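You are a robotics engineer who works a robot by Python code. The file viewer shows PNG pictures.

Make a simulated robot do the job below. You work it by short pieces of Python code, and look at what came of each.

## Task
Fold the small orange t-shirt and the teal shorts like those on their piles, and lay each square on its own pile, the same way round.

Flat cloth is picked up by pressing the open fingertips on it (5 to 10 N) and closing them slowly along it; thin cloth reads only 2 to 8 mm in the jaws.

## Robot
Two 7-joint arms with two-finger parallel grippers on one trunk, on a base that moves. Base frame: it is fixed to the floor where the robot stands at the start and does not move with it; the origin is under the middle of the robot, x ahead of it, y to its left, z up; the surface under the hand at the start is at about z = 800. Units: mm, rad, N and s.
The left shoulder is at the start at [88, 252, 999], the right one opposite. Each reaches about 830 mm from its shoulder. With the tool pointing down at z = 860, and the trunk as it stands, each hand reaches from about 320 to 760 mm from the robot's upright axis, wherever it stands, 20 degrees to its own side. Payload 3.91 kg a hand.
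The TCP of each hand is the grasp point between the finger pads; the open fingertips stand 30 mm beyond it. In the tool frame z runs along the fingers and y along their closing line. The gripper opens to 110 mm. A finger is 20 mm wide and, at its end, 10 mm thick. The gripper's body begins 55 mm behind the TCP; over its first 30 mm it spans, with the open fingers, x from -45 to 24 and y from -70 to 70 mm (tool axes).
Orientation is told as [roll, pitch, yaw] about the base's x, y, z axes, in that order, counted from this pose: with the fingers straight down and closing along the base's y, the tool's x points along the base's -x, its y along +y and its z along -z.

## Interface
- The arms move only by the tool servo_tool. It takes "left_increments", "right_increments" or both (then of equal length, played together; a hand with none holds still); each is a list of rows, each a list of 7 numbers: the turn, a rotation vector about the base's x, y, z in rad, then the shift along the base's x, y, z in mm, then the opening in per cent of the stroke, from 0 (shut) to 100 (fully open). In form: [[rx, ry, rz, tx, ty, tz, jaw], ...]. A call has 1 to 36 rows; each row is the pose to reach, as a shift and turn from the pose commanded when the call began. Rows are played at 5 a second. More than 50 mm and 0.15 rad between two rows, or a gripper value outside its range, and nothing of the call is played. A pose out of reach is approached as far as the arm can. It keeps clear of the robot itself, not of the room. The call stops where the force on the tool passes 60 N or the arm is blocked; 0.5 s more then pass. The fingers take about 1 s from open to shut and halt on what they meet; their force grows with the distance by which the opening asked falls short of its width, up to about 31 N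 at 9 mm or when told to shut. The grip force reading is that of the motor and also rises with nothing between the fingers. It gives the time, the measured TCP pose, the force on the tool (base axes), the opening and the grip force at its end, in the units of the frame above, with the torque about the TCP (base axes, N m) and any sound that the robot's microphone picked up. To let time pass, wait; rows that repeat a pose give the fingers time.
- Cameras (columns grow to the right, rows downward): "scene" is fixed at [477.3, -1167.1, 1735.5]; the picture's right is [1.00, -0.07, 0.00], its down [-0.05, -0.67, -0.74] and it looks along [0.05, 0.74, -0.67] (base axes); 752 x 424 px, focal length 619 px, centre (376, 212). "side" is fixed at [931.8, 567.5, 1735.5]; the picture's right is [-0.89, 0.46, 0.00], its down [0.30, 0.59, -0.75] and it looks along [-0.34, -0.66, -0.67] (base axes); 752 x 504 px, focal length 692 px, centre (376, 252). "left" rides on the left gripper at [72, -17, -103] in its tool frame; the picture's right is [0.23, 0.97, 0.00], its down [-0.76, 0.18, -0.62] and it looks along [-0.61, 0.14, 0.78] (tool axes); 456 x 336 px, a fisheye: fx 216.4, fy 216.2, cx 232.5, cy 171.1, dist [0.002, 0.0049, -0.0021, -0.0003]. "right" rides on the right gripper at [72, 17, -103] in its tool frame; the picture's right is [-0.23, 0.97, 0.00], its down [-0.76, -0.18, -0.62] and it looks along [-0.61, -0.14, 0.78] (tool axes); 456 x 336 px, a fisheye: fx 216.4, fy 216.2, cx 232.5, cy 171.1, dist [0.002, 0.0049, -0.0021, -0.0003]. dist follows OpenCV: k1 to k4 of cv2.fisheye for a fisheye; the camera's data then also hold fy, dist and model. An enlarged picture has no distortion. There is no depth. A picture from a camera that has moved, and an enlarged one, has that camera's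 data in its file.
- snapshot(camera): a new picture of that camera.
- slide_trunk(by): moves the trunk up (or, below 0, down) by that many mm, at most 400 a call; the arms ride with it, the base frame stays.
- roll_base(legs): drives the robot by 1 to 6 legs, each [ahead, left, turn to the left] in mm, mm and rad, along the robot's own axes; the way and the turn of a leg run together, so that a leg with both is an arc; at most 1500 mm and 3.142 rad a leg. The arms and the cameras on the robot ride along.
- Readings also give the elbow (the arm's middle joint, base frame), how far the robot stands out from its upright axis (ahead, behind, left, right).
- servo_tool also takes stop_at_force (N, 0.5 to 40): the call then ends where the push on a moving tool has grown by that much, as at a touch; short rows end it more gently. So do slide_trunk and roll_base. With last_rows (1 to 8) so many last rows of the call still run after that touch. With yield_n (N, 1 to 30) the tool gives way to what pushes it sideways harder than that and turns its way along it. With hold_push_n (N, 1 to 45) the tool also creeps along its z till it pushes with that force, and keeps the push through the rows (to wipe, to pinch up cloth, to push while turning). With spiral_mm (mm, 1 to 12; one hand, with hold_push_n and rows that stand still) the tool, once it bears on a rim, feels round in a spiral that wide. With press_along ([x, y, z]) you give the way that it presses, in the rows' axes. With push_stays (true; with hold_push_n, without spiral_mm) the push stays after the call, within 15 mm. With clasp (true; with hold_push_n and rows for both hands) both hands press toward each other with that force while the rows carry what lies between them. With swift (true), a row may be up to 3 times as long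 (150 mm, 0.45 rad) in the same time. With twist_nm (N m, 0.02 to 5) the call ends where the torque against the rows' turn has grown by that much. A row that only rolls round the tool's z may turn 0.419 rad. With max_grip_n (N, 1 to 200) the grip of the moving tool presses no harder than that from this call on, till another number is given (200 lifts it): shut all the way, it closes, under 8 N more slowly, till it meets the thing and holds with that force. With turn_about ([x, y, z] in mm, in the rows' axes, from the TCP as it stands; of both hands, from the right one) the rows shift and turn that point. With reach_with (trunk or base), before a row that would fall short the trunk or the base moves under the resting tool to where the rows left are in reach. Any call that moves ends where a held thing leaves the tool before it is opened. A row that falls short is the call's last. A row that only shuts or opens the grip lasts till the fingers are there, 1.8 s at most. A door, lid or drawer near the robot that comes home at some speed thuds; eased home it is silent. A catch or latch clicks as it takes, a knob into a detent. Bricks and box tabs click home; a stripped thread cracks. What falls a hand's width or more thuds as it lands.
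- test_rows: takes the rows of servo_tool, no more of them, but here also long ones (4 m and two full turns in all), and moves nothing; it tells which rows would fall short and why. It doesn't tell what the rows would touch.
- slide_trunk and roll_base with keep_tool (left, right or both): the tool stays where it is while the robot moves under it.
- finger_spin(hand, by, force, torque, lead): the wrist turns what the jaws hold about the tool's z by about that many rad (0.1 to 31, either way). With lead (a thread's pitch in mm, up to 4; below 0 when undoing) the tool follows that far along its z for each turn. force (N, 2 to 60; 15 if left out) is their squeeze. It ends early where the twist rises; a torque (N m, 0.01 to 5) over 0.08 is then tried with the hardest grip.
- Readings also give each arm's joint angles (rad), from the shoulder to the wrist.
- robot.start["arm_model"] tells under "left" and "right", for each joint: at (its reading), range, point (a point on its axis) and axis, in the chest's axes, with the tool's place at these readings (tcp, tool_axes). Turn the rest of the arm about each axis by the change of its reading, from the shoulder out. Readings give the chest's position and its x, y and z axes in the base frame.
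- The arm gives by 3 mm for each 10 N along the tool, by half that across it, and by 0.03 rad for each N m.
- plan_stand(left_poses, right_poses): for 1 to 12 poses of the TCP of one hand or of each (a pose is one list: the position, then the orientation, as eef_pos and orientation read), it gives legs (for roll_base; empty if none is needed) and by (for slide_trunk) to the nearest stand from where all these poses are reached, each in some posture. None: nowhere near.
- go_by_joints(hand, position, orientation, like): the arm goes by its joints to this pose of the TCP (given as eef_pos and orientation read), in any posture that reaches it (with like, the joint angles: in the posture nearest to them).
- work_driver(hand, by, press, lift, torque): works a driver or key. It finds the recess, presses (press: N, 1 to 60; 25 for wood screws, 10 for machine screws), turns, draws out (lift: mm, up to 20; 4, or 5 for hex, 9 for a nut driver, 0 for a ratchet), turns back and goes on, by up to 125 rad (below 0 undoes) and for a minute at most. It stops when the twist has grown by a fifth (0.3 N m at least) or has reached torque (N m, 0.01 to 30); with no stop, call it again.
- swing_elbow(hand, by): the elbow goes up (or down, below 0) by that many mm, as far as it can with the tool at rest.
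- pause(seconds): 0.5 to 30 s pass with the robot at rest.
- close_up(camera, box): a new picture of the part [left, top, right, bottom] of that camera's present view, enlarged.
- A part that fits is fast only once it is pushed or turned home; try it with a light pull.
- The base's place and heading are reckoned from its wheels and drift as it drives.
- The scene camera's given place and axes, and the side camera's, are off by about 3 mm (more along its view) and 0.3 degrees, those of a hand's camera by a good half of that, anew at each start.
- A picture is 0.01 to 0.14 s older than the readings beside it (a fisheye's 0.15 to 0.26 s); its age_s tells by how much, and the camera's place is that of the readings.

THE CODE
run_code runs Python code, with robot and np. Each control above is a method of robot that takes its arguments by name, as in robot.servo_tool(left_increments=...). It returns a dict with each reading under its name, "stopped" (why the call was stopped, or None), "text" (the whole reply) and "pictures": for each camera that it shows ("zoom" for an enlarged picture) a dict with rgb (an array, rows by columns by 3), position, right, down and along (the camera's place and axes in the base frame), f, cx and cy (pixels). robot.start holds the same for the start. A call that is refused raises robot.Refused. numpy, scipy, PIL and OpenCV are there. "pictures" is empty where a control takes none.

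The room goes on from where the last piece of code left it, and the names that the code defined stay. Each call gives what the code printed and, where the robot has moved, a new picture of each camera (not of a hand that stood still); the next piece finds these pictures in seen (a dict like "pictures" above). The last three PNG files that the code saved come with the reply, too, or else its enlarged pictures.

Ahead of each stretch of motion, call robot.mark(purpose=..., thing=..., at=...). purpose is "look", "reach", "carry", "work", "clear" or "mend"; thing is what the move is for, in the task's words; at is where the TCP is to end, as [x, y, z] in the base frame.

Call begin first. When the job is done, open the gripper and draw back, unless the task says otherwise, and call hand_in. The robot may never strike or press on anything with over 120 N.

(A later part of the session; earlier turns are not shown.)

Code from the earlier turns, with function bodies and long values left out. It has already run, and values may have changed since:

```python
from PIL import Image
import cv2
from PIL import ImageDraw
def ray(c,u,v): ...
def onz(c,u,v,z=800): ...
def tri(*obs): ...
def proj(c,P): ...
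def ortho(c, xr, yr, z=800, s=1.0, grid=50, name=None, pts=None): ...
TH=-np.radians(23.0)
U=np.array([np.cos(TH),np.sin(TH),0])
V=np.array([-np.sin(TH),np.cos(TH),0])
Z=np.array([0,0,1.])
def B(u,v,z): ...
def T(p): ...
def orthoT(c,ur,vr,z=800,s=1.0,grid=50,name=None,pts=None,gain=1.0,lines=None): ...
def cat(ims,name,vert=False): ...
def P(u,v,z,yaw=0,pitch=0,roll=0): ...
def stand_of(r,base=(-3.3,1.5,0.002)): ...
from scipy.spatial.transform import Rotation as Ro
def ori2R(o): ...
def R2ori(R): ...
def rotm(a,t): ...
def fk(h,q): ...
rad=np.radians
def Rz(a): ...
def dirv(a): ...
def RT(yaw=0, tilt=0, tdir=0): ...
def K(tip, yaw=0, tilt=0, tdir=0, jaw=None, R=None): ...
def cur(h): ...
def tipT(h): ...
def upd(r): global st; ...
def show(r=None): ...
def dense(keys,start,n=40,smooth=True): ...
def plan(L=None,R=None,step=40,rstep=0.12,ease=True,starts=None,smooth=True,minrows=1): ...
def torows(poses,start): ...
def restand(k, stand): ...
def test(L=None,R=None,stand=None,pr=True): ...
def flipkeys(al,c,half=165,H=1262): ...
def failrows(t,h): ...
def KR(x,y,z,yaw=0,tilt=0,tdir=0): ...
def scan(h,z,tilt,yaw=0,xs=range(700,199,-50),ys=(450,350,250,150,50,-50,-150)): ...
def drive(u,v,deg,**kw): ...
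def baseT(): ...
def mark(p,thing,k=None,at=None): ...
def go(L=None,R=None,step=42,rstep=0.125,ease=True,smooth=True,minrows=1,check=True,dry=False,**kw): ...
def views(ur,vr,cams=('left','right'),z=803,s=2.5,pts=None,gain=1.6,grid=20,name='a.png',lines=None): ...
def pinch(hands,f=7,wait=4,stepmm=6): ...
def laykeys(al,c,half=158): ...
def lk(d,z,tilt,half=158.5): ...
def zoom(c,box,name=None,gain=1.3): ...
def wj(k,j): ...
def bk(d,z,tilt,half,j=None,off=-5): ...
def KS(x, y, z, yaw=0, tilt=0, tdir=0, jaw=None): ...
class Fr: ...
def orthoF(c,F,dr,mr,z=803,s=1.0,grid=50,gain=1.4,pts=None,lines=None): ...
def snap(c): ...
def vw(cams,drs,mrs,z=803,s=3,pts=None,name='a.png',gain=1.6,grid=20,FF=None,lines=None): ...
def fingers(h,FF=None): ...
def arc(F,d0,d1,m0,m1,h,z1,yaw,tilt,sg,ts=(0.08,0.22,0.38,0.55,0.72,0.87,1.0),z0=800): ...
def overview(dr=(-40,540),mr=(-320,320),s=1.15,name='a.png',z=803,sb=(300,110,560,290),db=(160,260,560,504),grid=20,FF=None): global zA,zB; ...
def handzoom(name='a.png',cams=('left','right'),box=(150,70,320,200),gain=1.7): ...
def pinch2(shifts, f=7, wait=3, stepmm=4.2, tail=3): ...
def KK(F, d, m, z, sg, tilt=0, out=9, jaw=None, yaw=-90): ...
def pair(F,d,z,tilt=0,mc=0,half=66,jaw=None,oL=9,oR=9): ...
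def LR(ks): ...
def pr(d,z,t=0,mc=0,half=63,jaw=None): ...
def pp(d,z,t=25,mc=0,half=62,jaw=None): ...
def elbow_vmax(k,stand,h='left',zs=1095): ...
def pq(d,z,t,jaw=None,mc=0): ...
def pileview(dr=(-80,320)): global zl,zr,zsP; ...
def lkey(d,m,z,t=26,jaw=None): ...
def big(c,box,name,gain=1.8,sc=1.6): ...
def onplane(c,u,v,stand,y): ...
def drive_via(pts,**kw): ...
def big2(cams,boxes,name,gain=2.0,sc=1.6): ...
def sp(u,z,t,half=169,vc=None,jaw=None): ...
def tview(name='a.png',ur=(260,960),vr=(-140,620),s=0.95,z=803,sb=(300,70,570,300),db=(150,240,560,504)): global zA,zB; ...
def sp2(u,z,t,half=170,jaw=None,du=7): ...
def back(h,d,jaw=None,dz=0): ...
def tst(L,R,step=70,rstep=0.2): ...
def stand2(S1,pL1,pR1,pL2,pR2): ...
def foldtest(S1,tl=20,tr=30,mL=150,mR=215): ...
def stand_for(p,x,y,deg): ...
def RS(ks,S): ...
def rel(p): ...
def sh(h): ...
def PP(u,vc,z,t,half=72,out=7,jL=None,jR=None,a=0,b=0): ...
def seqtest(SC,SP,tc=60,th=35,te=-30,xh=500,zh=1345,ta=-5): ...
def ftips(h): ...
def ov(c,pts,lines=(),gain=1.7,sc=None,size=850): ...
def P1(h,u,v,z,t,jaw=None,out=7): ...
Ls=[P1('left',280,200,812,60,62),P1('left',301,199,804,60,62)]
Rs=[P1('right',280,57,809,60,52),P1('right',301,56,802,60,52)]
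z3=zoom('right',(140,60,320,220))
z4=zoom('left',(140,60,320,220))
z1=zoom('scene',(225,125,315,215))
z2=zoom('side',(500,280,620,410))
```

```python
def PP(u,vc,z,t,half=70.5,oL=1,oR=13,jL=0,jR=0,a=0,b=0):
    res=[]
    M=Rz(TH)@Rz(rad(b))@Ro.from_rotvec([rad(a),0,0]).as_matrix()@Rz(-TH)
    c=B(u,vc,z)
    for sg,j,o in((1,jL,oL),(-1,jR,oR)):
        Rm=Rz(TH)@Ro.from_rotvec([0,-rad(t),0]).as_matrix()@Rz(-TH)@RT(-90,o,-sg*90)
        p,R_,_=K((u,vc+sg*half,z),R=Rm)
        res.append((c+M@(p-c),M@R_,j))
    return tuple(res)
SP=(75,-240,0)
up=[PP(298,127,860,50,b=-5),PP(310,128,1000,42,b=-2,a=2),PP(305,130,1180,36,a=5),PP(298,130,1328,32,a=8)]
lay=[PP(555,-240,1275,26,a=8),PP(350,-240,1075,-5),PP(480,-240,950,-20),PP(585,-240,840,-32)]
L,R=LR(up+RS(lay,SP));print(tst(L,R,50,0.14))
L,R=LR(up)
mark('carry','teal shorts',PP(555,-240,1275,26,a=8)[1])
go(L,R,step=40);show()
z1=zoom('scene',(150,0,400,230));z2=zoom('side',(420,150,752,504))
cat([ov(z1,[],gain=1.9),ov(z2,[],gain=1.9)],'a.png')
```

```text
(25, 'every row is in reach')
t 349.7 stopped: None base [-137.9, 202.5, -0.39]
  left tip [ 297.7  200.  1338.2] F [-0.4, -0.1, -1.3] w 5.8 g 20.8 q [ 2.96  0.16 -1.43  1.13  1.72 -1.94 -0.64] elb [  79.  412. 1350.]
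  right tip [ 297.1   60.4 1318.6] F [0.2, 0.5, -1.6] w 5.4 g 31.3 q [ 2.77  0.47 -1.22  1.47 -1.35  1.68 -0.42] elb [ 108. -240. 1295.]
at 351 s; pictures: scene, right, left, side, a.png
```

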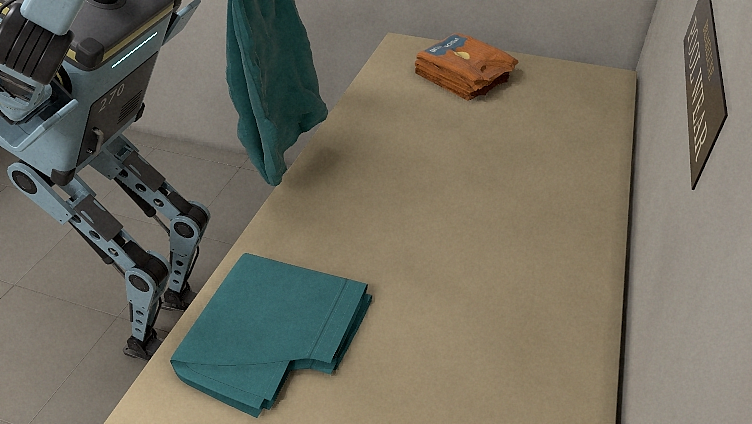

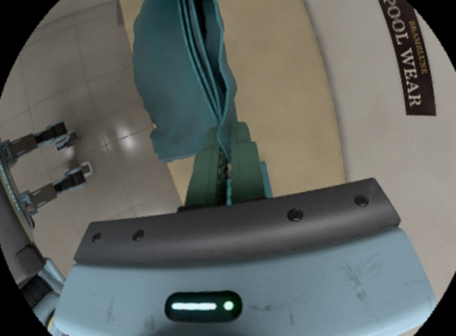

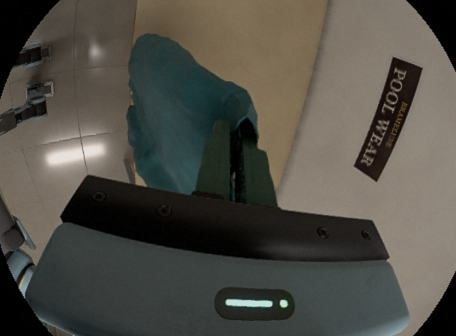

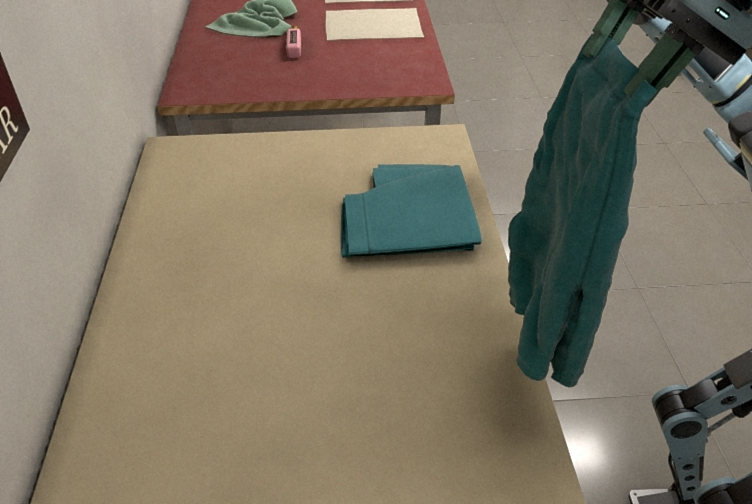

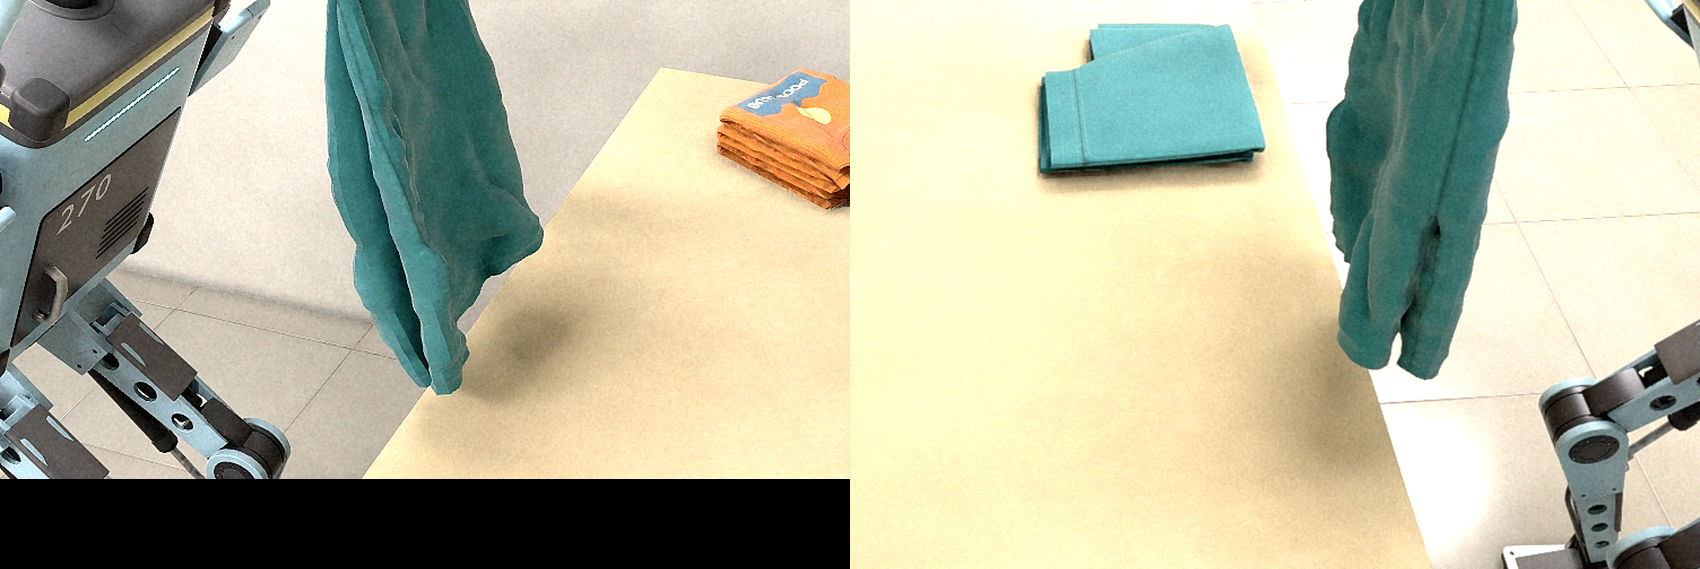

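```python
def orthoV(c,u,vr,zr,s=1.3,grid=50,gain=1.9):
    H=int((zr[1]-zr[0])*s);W=int((vr[1]-vr[0])*s)
    Zs=zr[1]-(np.arange(H)+.5)/s;Y=vr[1]-(np.arange(W)+.5)/s
    P=u*U+Y[None,:,None]*V+Zs[:,None,None]*Z
    uv=np.nan_to_num(proj(c,P),nan=-10).astype(np.float32)-0.5
    im=cv2.remap(np.ascontiguousarray(c['rgb']),uv[...,0],uv[...,1],cv2.INTER_CUBIC)
    im=Image.fromarray(np.clip(im.astype(float)*gain,0,255).astype(np.uint8));d=ImageDraw.Draw(im,'RGBA')
    for x in range(int(np.ceil(zr[0]/grid)*grid),int(zr[1])+1,grid):
        r=(zr[1]-x)*s;d.line([(0,r),(W,r)],fill=(255,255,255,60));d.text((2,r+1),str(x),fill=(255,0,0,255))
    for y in range(int(np.ceil(vr[0]/grid)*grid),int(vr[1])+1,grid):
        r=(vr[1]-y)*s;d.line([(r,0),(r,H)],fill=(255,255,255,60));d.text((r+2,2),str(y),fill=(255,0,0,255))
    return im
s1=snap('scene');s2=snap('side')
cat([orthoV(s1,315,(-150,400),(780,1380)),orthoV(s2,310,(-150,400),(780,1380))],'a.png')
print(T(tri((s1,276,185),(s2,517,313))[0]) if isinstance(tri((s1,276,185),(s2,517,313)),tuple) else tri((s1,276,185),(s2,517,313)))
print(tri((s1,327,116),(s2,535,380)))
```

```text
[328.01121508  65.24262883 839.04341355]
(array([441.46467439, 105.41721663, 909.78583011]), [10.4, 10.4])
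at 355 s; pictures: a.png
```

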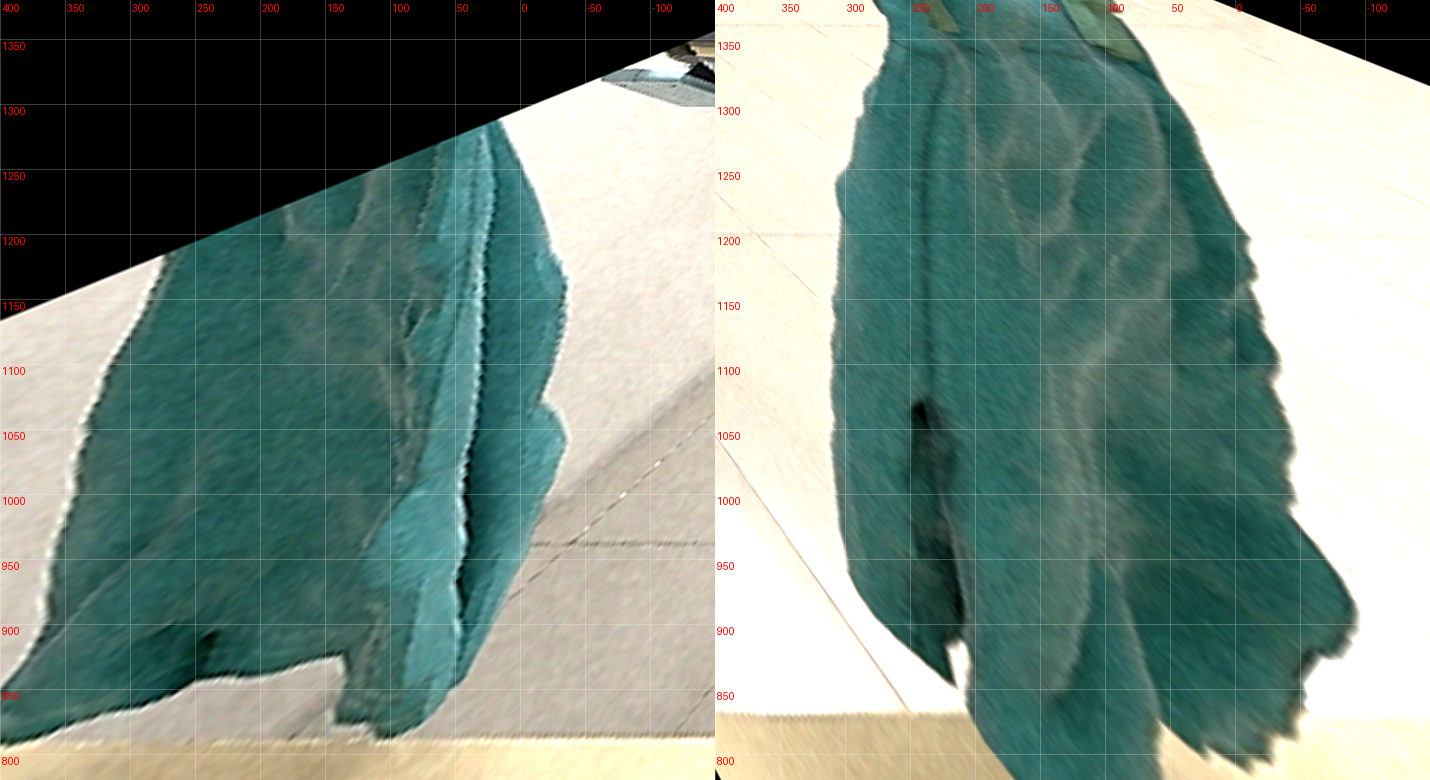

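```python
def ptest(SP,te=-32):
    lay=[PP(575,-365,1312,30,a=8,b=-13),PP(530,-345,1255,24,a=8,b=-12),PP(430,-295,1152,10,a=4,b=-7),PP(350,-245,1068,-5),PP(470,-243,952,-20),PP(585,-243,842,te)]
    L,R=LR(RS(lay,SP));print(SP,tst(L,R,40,0.12))
for SP in[(93,-252,-13),(100,-270,-10),(105,-290,-7),(90,-280,-10)]: ptest(SP)
print(baseT(),rel(B(298,130,0)))
```

```text
(93, -252, -13) (18, "left hand would fall short: row 8, 9, 10, 11, 12, 13, 14, 15, 16, 17, 18 (row 8: the arm would meet the robot's body; short by 33.0 mm and 0.07 rad; another posture of the arm reaches the last pose; with reach_with the robot looks for a place from which the rows are in reach)")
(100, -270, -10) (19, "left hand would fall short: row 7, 8, 9, 10, 11 (row 7: the arm would meet the robot's body; short by 25.0 mm and 0.052 rad; another posture of the arm reaches the last pose; with reach_with the robot looks for a place from which the rows are in reach)\nright hand would fall short: row 10 (row 10: the arm would meet the robot's body; short by 8.0 mm and 0.017 rad; another posture of the arm reaches the last pose; with reach_with the robot looks for a place from which the rows are in reach)")
(105, -290, -7) (19, "left hand would fall short: row 6, 7, 8, 9, 10, 11, 12 (row 6: the arm would meet the robot's body; short by 4.0 mm and 0.0 rad; another posture of the arm reaches the last pose; with reach_with the robot looks for a place from which the rows are in reach)\nright hand would fall short: row 10, 11, 12, 13, 14 (row 10: the arm would meet the robot's body; short by 11.0 mm and 0.035 rad; another posture of the arm reaches the last pose; with reach_with the robot looks for a place from which the rows are in reach)")
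(90, -280, -10) (18, "left hand would fall short: row 9, 10, 11, 12, 13, 14, 15, 16, 17, 18 (row 9: the arm would meet the robot's body; short by 16.0 mm and 0.035 rad; another posture of the arm reaches the last pose; with reach_with the robot looks for a place from which the rows are in reach)")
[-206.1  132.5    0.7] [503.9989744  -8.2793805   0.       ]
at 355 s; pictures: scene, side
```

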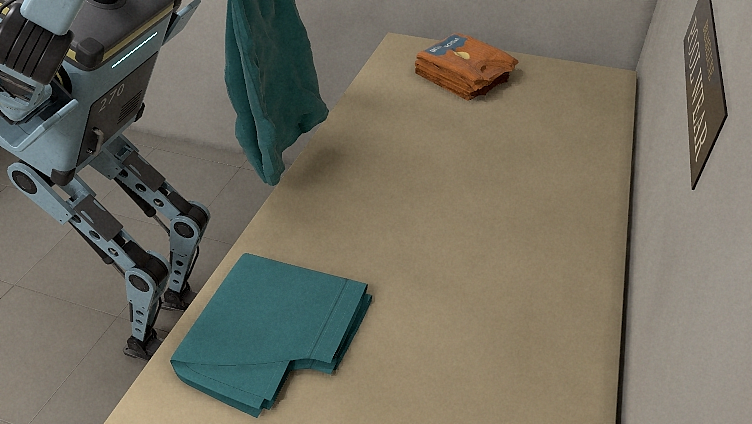

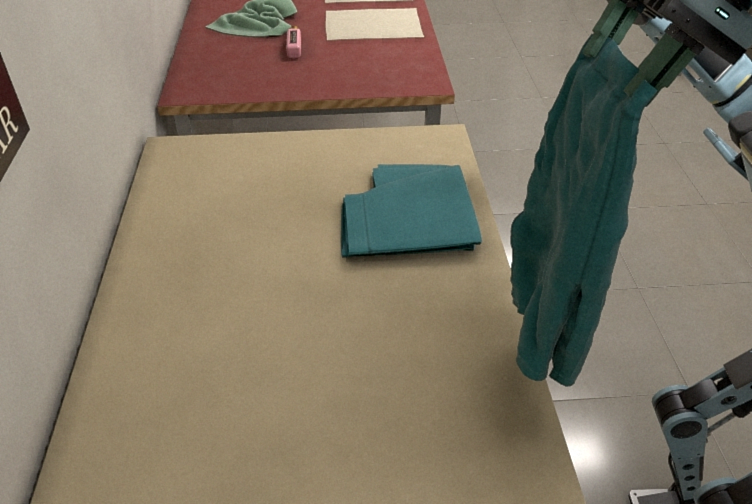

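```python
def laykeys(te=-32,ts=(30,18,-4,-18,-26)):
    return [PP(575,-365,1312,ts[0],a=8,b=-13),PP(530,-345,1255,ts[1],a=8,b=-12),PP(432,-295,1152,ts[2],a=4,b=-7),PP(355,-245,1068,ts[3]),PP(470,-243,952,ts[4]),PP(585,-243,842,te)]
def ptest(SP,**k):
    L,R=LR(RS(laykeys(**k),SP));print(SP,k,str(tst(L,R,40,0.12))[:330])
for SP in[(93,-252,-13),(80,-260,-10),(75,-280,-8),(85,-265,-10),(70,-300,-5)]:
    ptest(SP);ptest(SP,te=-38,ts=(28,14,-10,-25,-32))
```

```text
(93, -252, -13) {} (18, "left hand would fall short: row 10 (row 10: the arm would meet the robot's body; short by 5.0 mm and 0.017 rad; another posture of the arm reaches the last pose; with reach_with the robot looks for a place from which the rows are in reach)")
(93, -252, -13) {'te': -38, 'ts': (28, 14, -10, -25, -32)} (18, 'every row is in reach')
(80, -260, -10) {} (18, 'every row is in reach')
(80, -260, -10) {'te': -38, 'ts': (28, 14, -10, -25, -32)} (18, 'every row is in reach')
(75, -280, -8) {} (18, 'every row is in reach')
(75, -280, -8) {'te': -38, 'ts': (28, 14, -10, -25, -32)} (19, 'every row is in reach')
(85, -265, -10) {} (18, 'every row is in reach')
(85, -265, -10) {'te': -38, 'ts': (28, 14, -10, -25, -32)} (18, 'every row is in reach')
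(70, -300, -5) {} (19, 'every row is in reach')
(70, -300, -5) {'te': -38, 'ts': (28, 14, -10, -25, -32)} (19, 'every row is in reach')
at 355 s; pictures: scene, side
```

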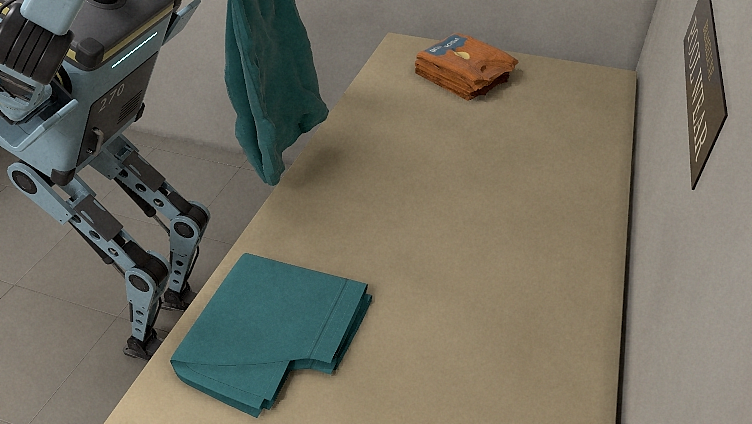

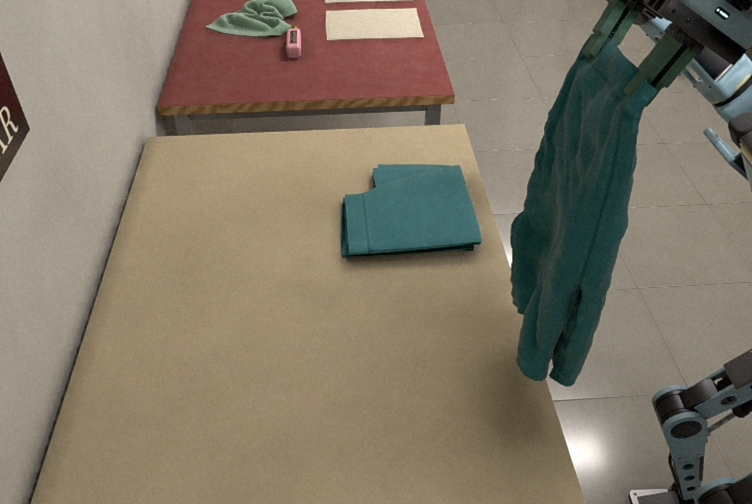

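```python
SP=(78,-258,-11)
drive(*SP);show();print(baseT())
```

```text
t 359.0 stopped: None base [-29.8, -252.1, -0.597]
  left tip [ 580.9 -280.6 1337.8] F [0.1, 0.3, -1.5] w 5.8 g 21.2 q [ 2.96  0.16 -1.43  1.14  1.72 -1.94 -0.65] elb [ 410.  -29. 1350.]
  right tip [ 552.  -417.5 1318.4] F [0.3, 0.7, -1.4] w 5.4 g 31.2 q [ 2.77  0.47 -1.22  1.46 -1.35  1.68 -0.42] elb [ 306. -674. 1295.]
[  71.1 -243.7  -11.2]
at 359 s; pictures: scene, right, left, side
```

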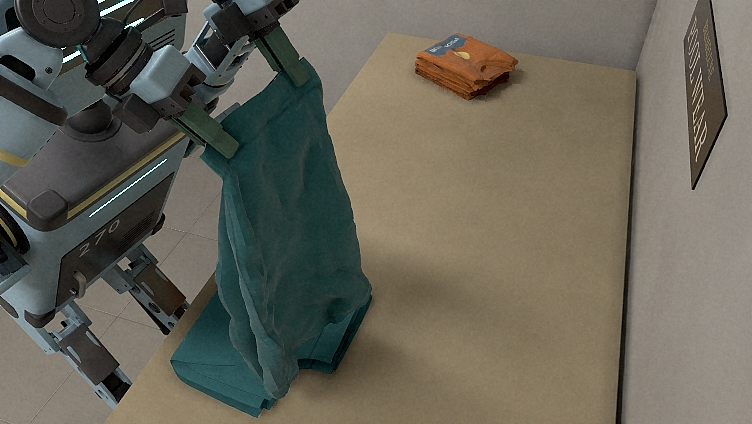

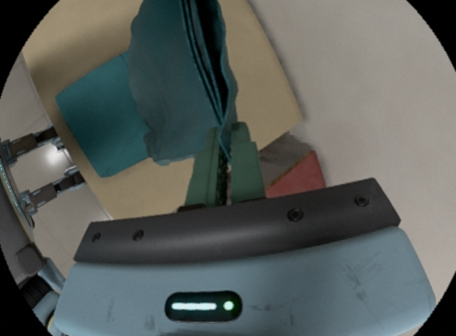

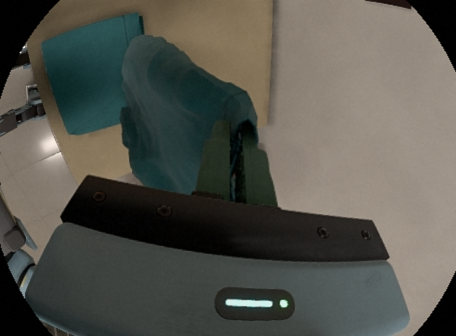

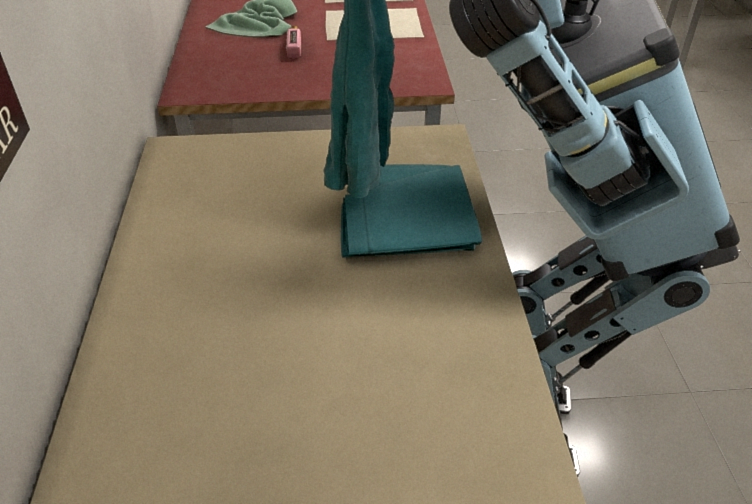

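```python
zL=zoom('left',(70,10,330,200));zR=zoom('right',(70,10,330,200))
cat([orthoT(c,(270,700),(-520,-60),z=822,s=1.7,grid=50,gain=1.7) for c in(zL,zR)],'a.png')
z1=zoom('scene',(150,130,450,424));z2=zoom('side',(250,20,520,290))
cat([ov(z1,[],gain=1.8),ov(z2,[],gain=1.8)],'b.png')
```

```text
at 363 s; pictures: a.png, b.png
```

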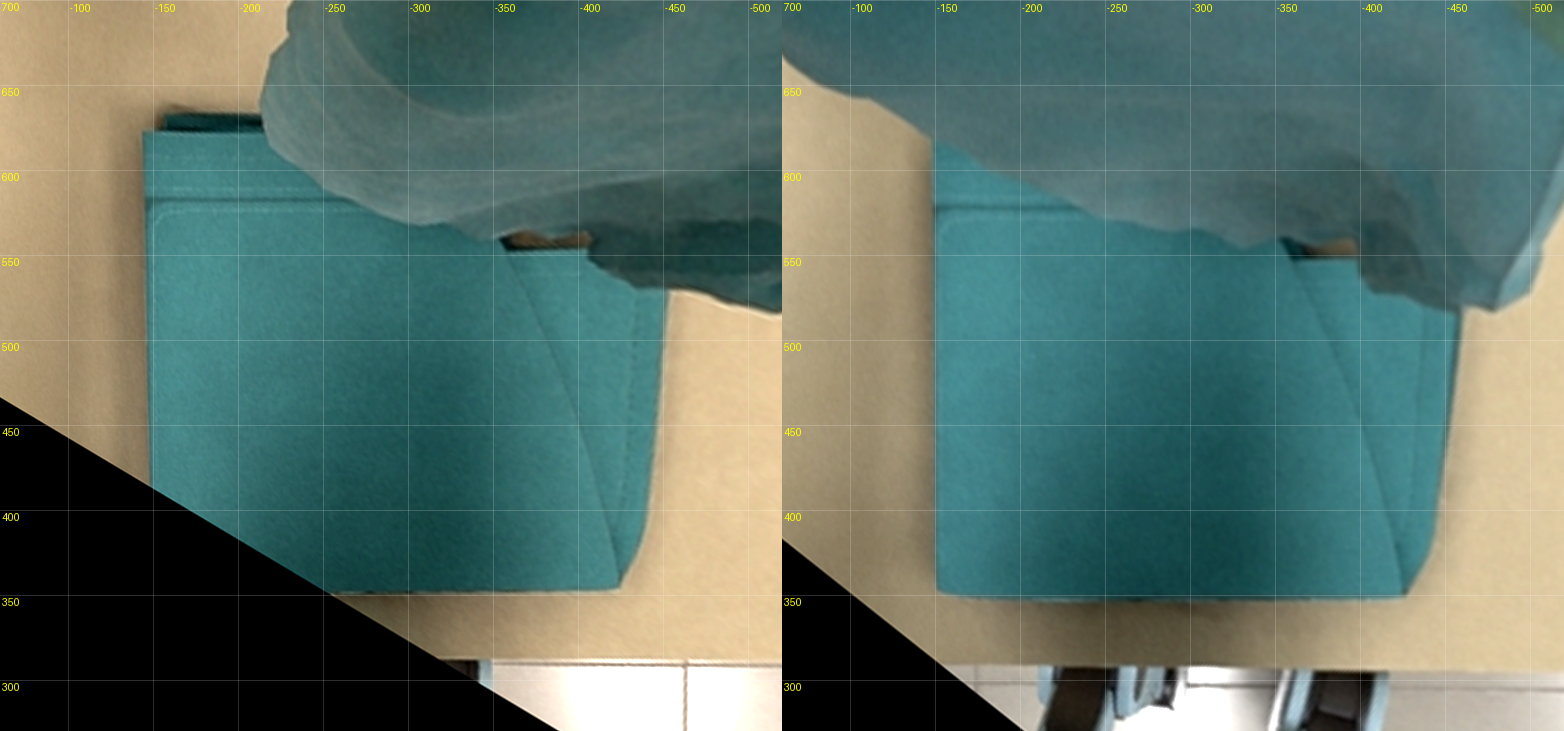

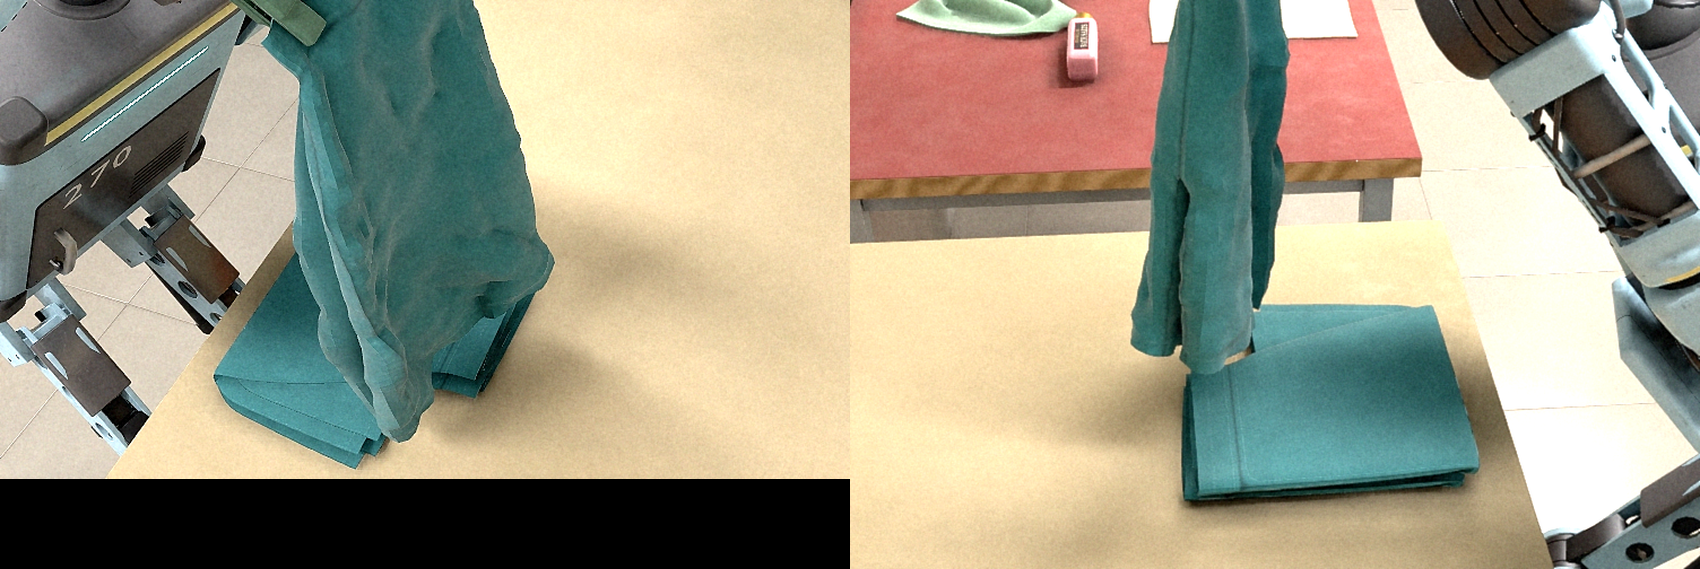

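```python
s1_=z1['rgb'].shape[1]/850;s2_=z2['rgb'].shape[1]/850
for z in(835,850,865): print(z,T(onz(z1,402*s1_,441*s1_,z)).round(),T(onz(z1,385*s1_,432*s1_,z)).round())
print('inner upper',T(tri((z1,551*s1_,270*s1_),(z2,(1140-850)*s2_,350*s2_))[0]).round(),tri((z1,551*s1_,270*s1_),(z2,(1140-850)*s2_,350*s2_))[1])
for z in(880,900,920): print(z,T(onz(z2,(1205-850)*s2_,373*s2_,z)).round(),T(onz(z2,(1150-850)*s2_,356*s2_,z)).round(), 'crotch',T(onz(z2,(1182-850)*s2_,180*s2_,z+190)).round())
s=snap('scene');cat([ov(s,ftips('left')+ftips('right'),size=1500)],'a.png')
```

```text
835 [ 582. -424.  835.] [ 562. -420.  835.]
850 [ 587. -431.  850.] [ 567. -428.  850.]
865 [ 593. -439.  865.] [ 573. -436.  865.]
inner upper [ 669. -232.  917.] [4.7, 4.7]
880 [ 603. -242.  880.] [ 656. -273.  880.] crotch [ 618. -278. 1070.]
900 [ 604. -216.  900.] [ 655. -246.  900.] crotch [ 619. -243. 1090.]
920 [ 605. -189.  920.] [ 655. -219.  920.] crotch [ 619. -208. 1110.]
at 363 s; pictures: a.png
```

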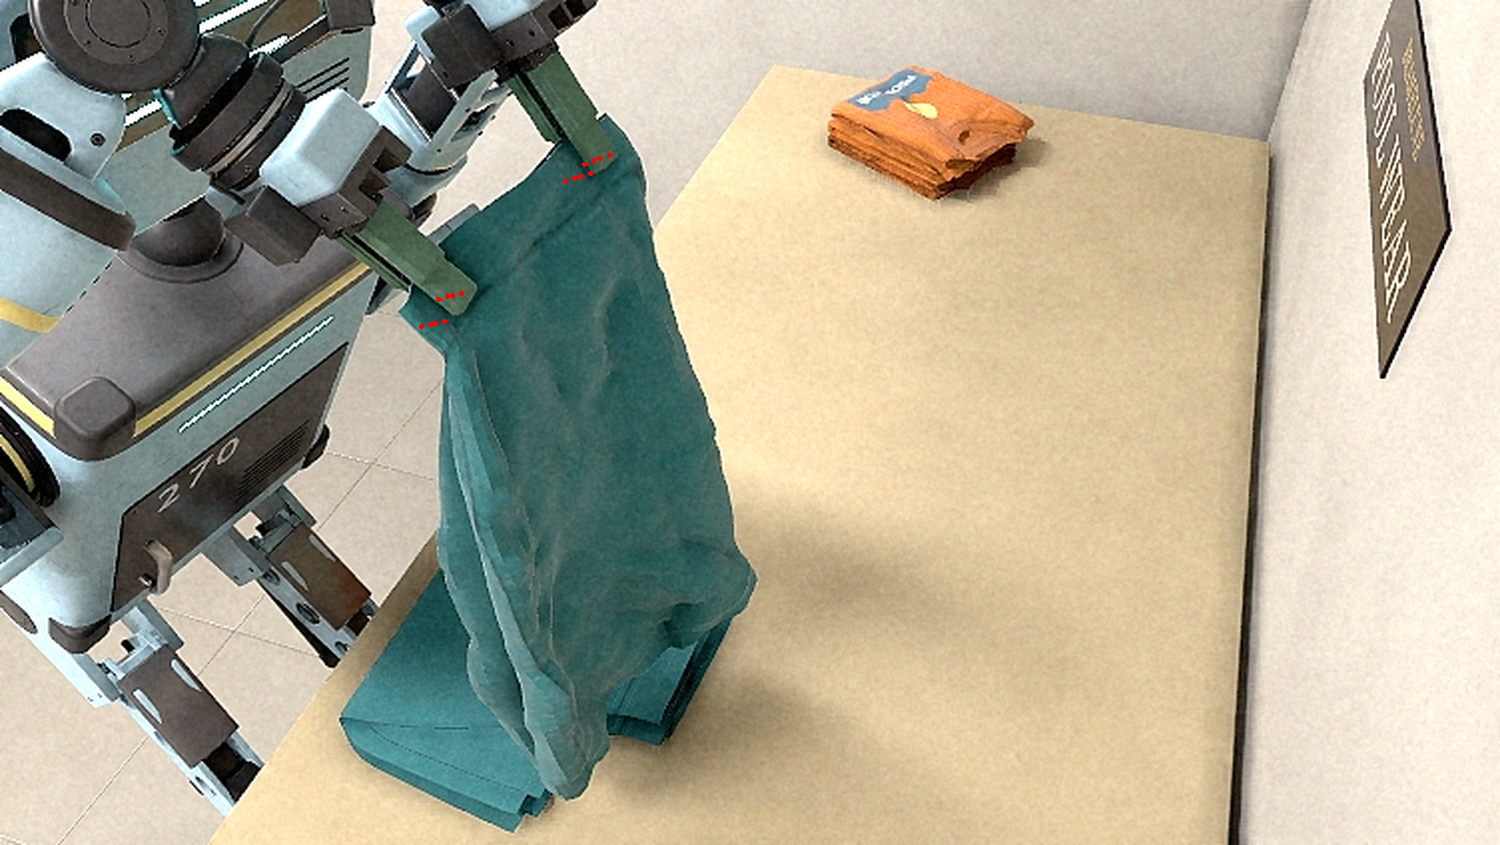

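```python
ks=[PP(562,-353,1308,28,a=8,b=-12),PP(506,-338,1248,14,a=7.5,b=-12),PP(446,-308,1182,-4,a=5,b=-8)]
rest=[PP(380,-262,1108,-18,a=1.5,b=-3),PP(352,-246,1075,-22),PP(470,-245,952,-28),PP(590,-245,842,-35)]
L,R=LR(ks+rest);print(tst(L,R,40,0.12))
L,R=LR(ks)
mark('carry','teal shorts',rest[1][1])
go(L,R,step=24);show()
zL=zoom('left',(60,0,400,220));zR=zoom('right',(60,0,400,220))
cat([orthoT(c,(300,700),(-520,-60),z=826,s=1.7,grid=50,gain=1.7) for c in(zL,zR)],'a.png')
z1=zoom('scene',(150,230,400,424));z2=zoom('side',(300,110,520,290))
cat([ov(z1,[],gain=1.8),ov(z2,[],gain=1.8)],'b.png')
cat([orthoT(c,(300,700),(-520,-60),z=826,s=1.7,grid=50,gain=1.7) for c in(z1,z2)],'c.png')
```

```text
(18, 'every row is in reach')
t 365.7 stopped: None base [-29.8, -252.4, -0.597]
  left tip [ 455.8 -239.8 1187.9] F [0.1, -0.2, -1.2] w 5.8 g 21.3 q [ 2.77  0.37 -1.42  1.63  2.32 -1.95 -0.07] elb [ 458.   31. 1297.]
  right tip [ 436.6 -377.4 1176.7] F [-0.1, 0.2, -0.3] w 5.4 g 31.3 q [ 2.53  0.51 -1.19  1.77 -0.91  1.73 -0.12] elb [ 337. -694. 1233.]
at 366 s; pictures: scene, right, left, side, a.png, b.png, c.png
```

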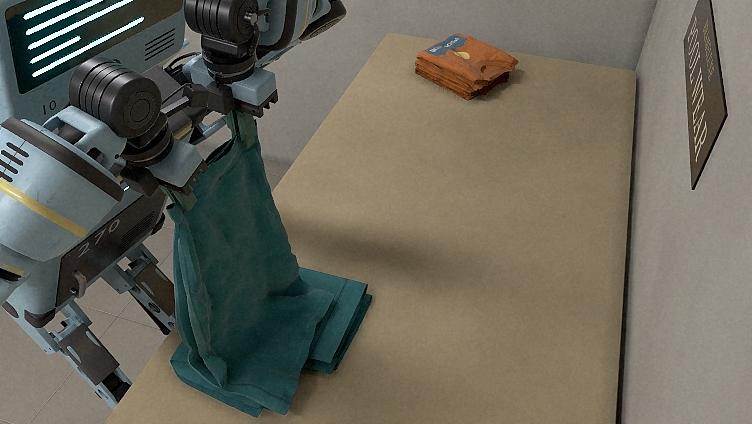

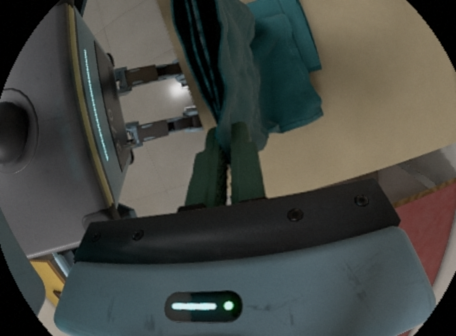

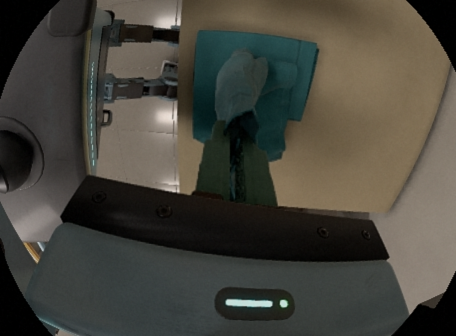

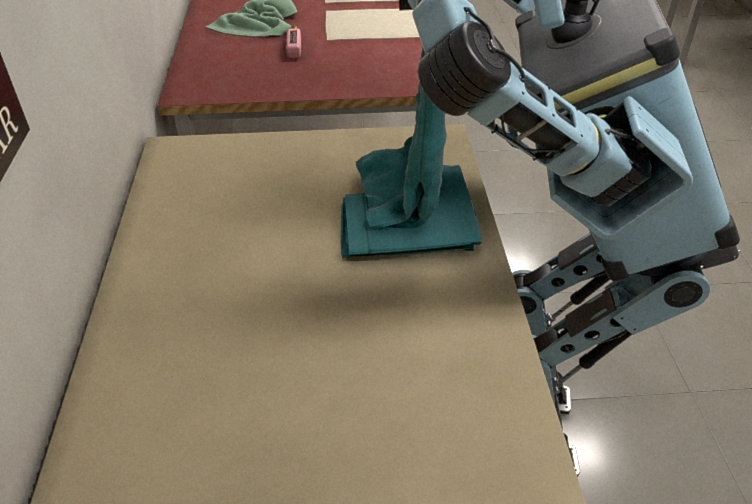

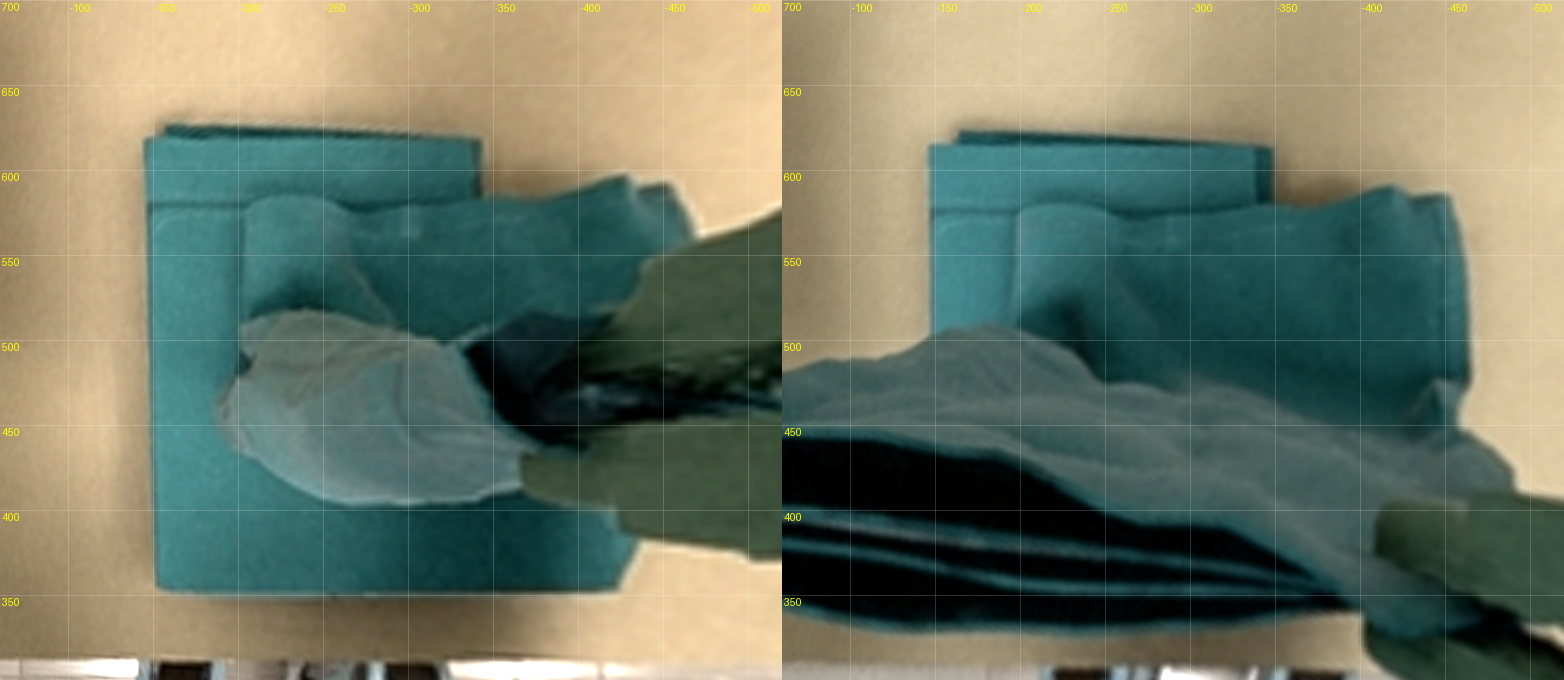

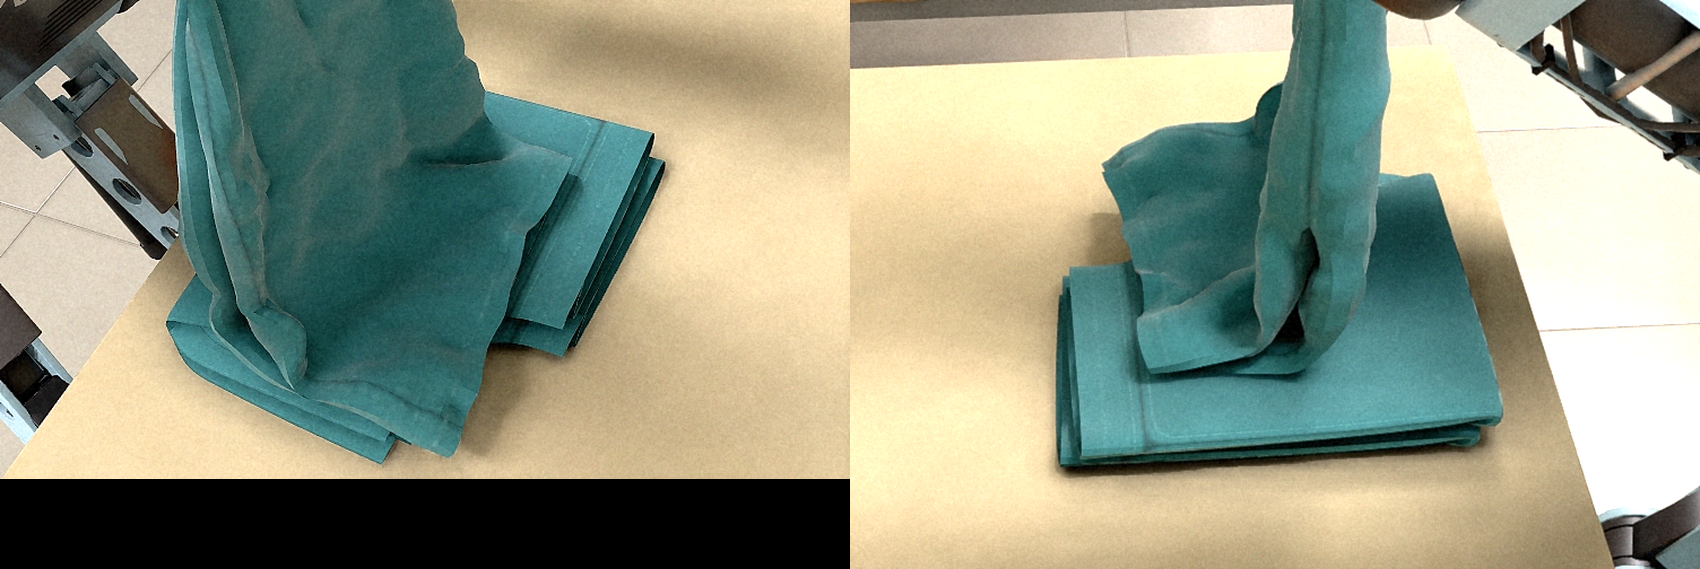

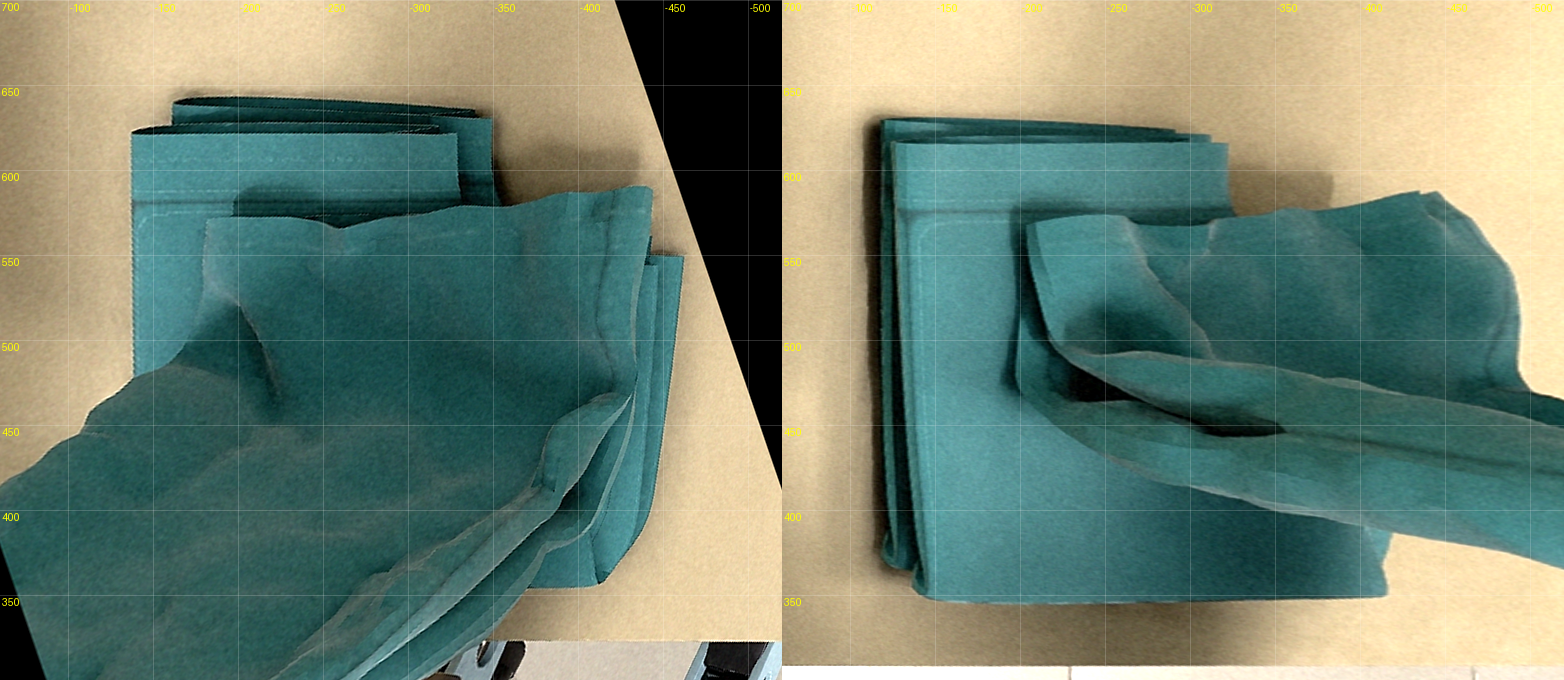

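```python
k=PP(402,-296,1192,-17,a=4.5,b=-7)
L,R=LR([k]+[PP(372,-262,1135,-21,a=2,b=-3),PP(348,-246,1098,-23),PP(470,-245,965,-28),PP(590,-245,850,-35)]);print(tst(L,R,30,0.12))
go([k[0]],[k[1]],step=16);show()
zL=zoom('left',(60,0,400,220));zR=zoom('right',(60,0,400,220))
cat([orthoT(c,(300,700),(-520,-60),z=830,s=1.7,grid=50,gain=1.7) for c in(zL,zR)],'a.png')
z1=zoom('scene',(150,230,400,424));z2=zoom('side',(300,110,520,290))
cat([ov(z1,[],gain=1.8),ov(z2,[],gain=1.8)],'b.png')
```

```text
(18, 'every row is in reach')
t 367.1 stopped: None base [-29.8, -252.4, -0.597]
  left tip [ 410.7 -226.1 1196.9] F [-0.8, -1.5, -1.9] w 5.8 g 20.4 q [ 2.76  0.4  -1.41  1.65  2.55 -1.96  0.04] elb [ 460.   41. 1293.]
  right tip [ 394.  -364.7 1186.3] F [0.8, 1.4, -0.2] w 5.4 g 31.0 q [ 2.53  0.48 -1.19  1.73 -0.69  1.77 -0.04] elb [ 344. -685. 1234.]
at 368 s; pictures: scene, right, left, side, a.png, b.png
```

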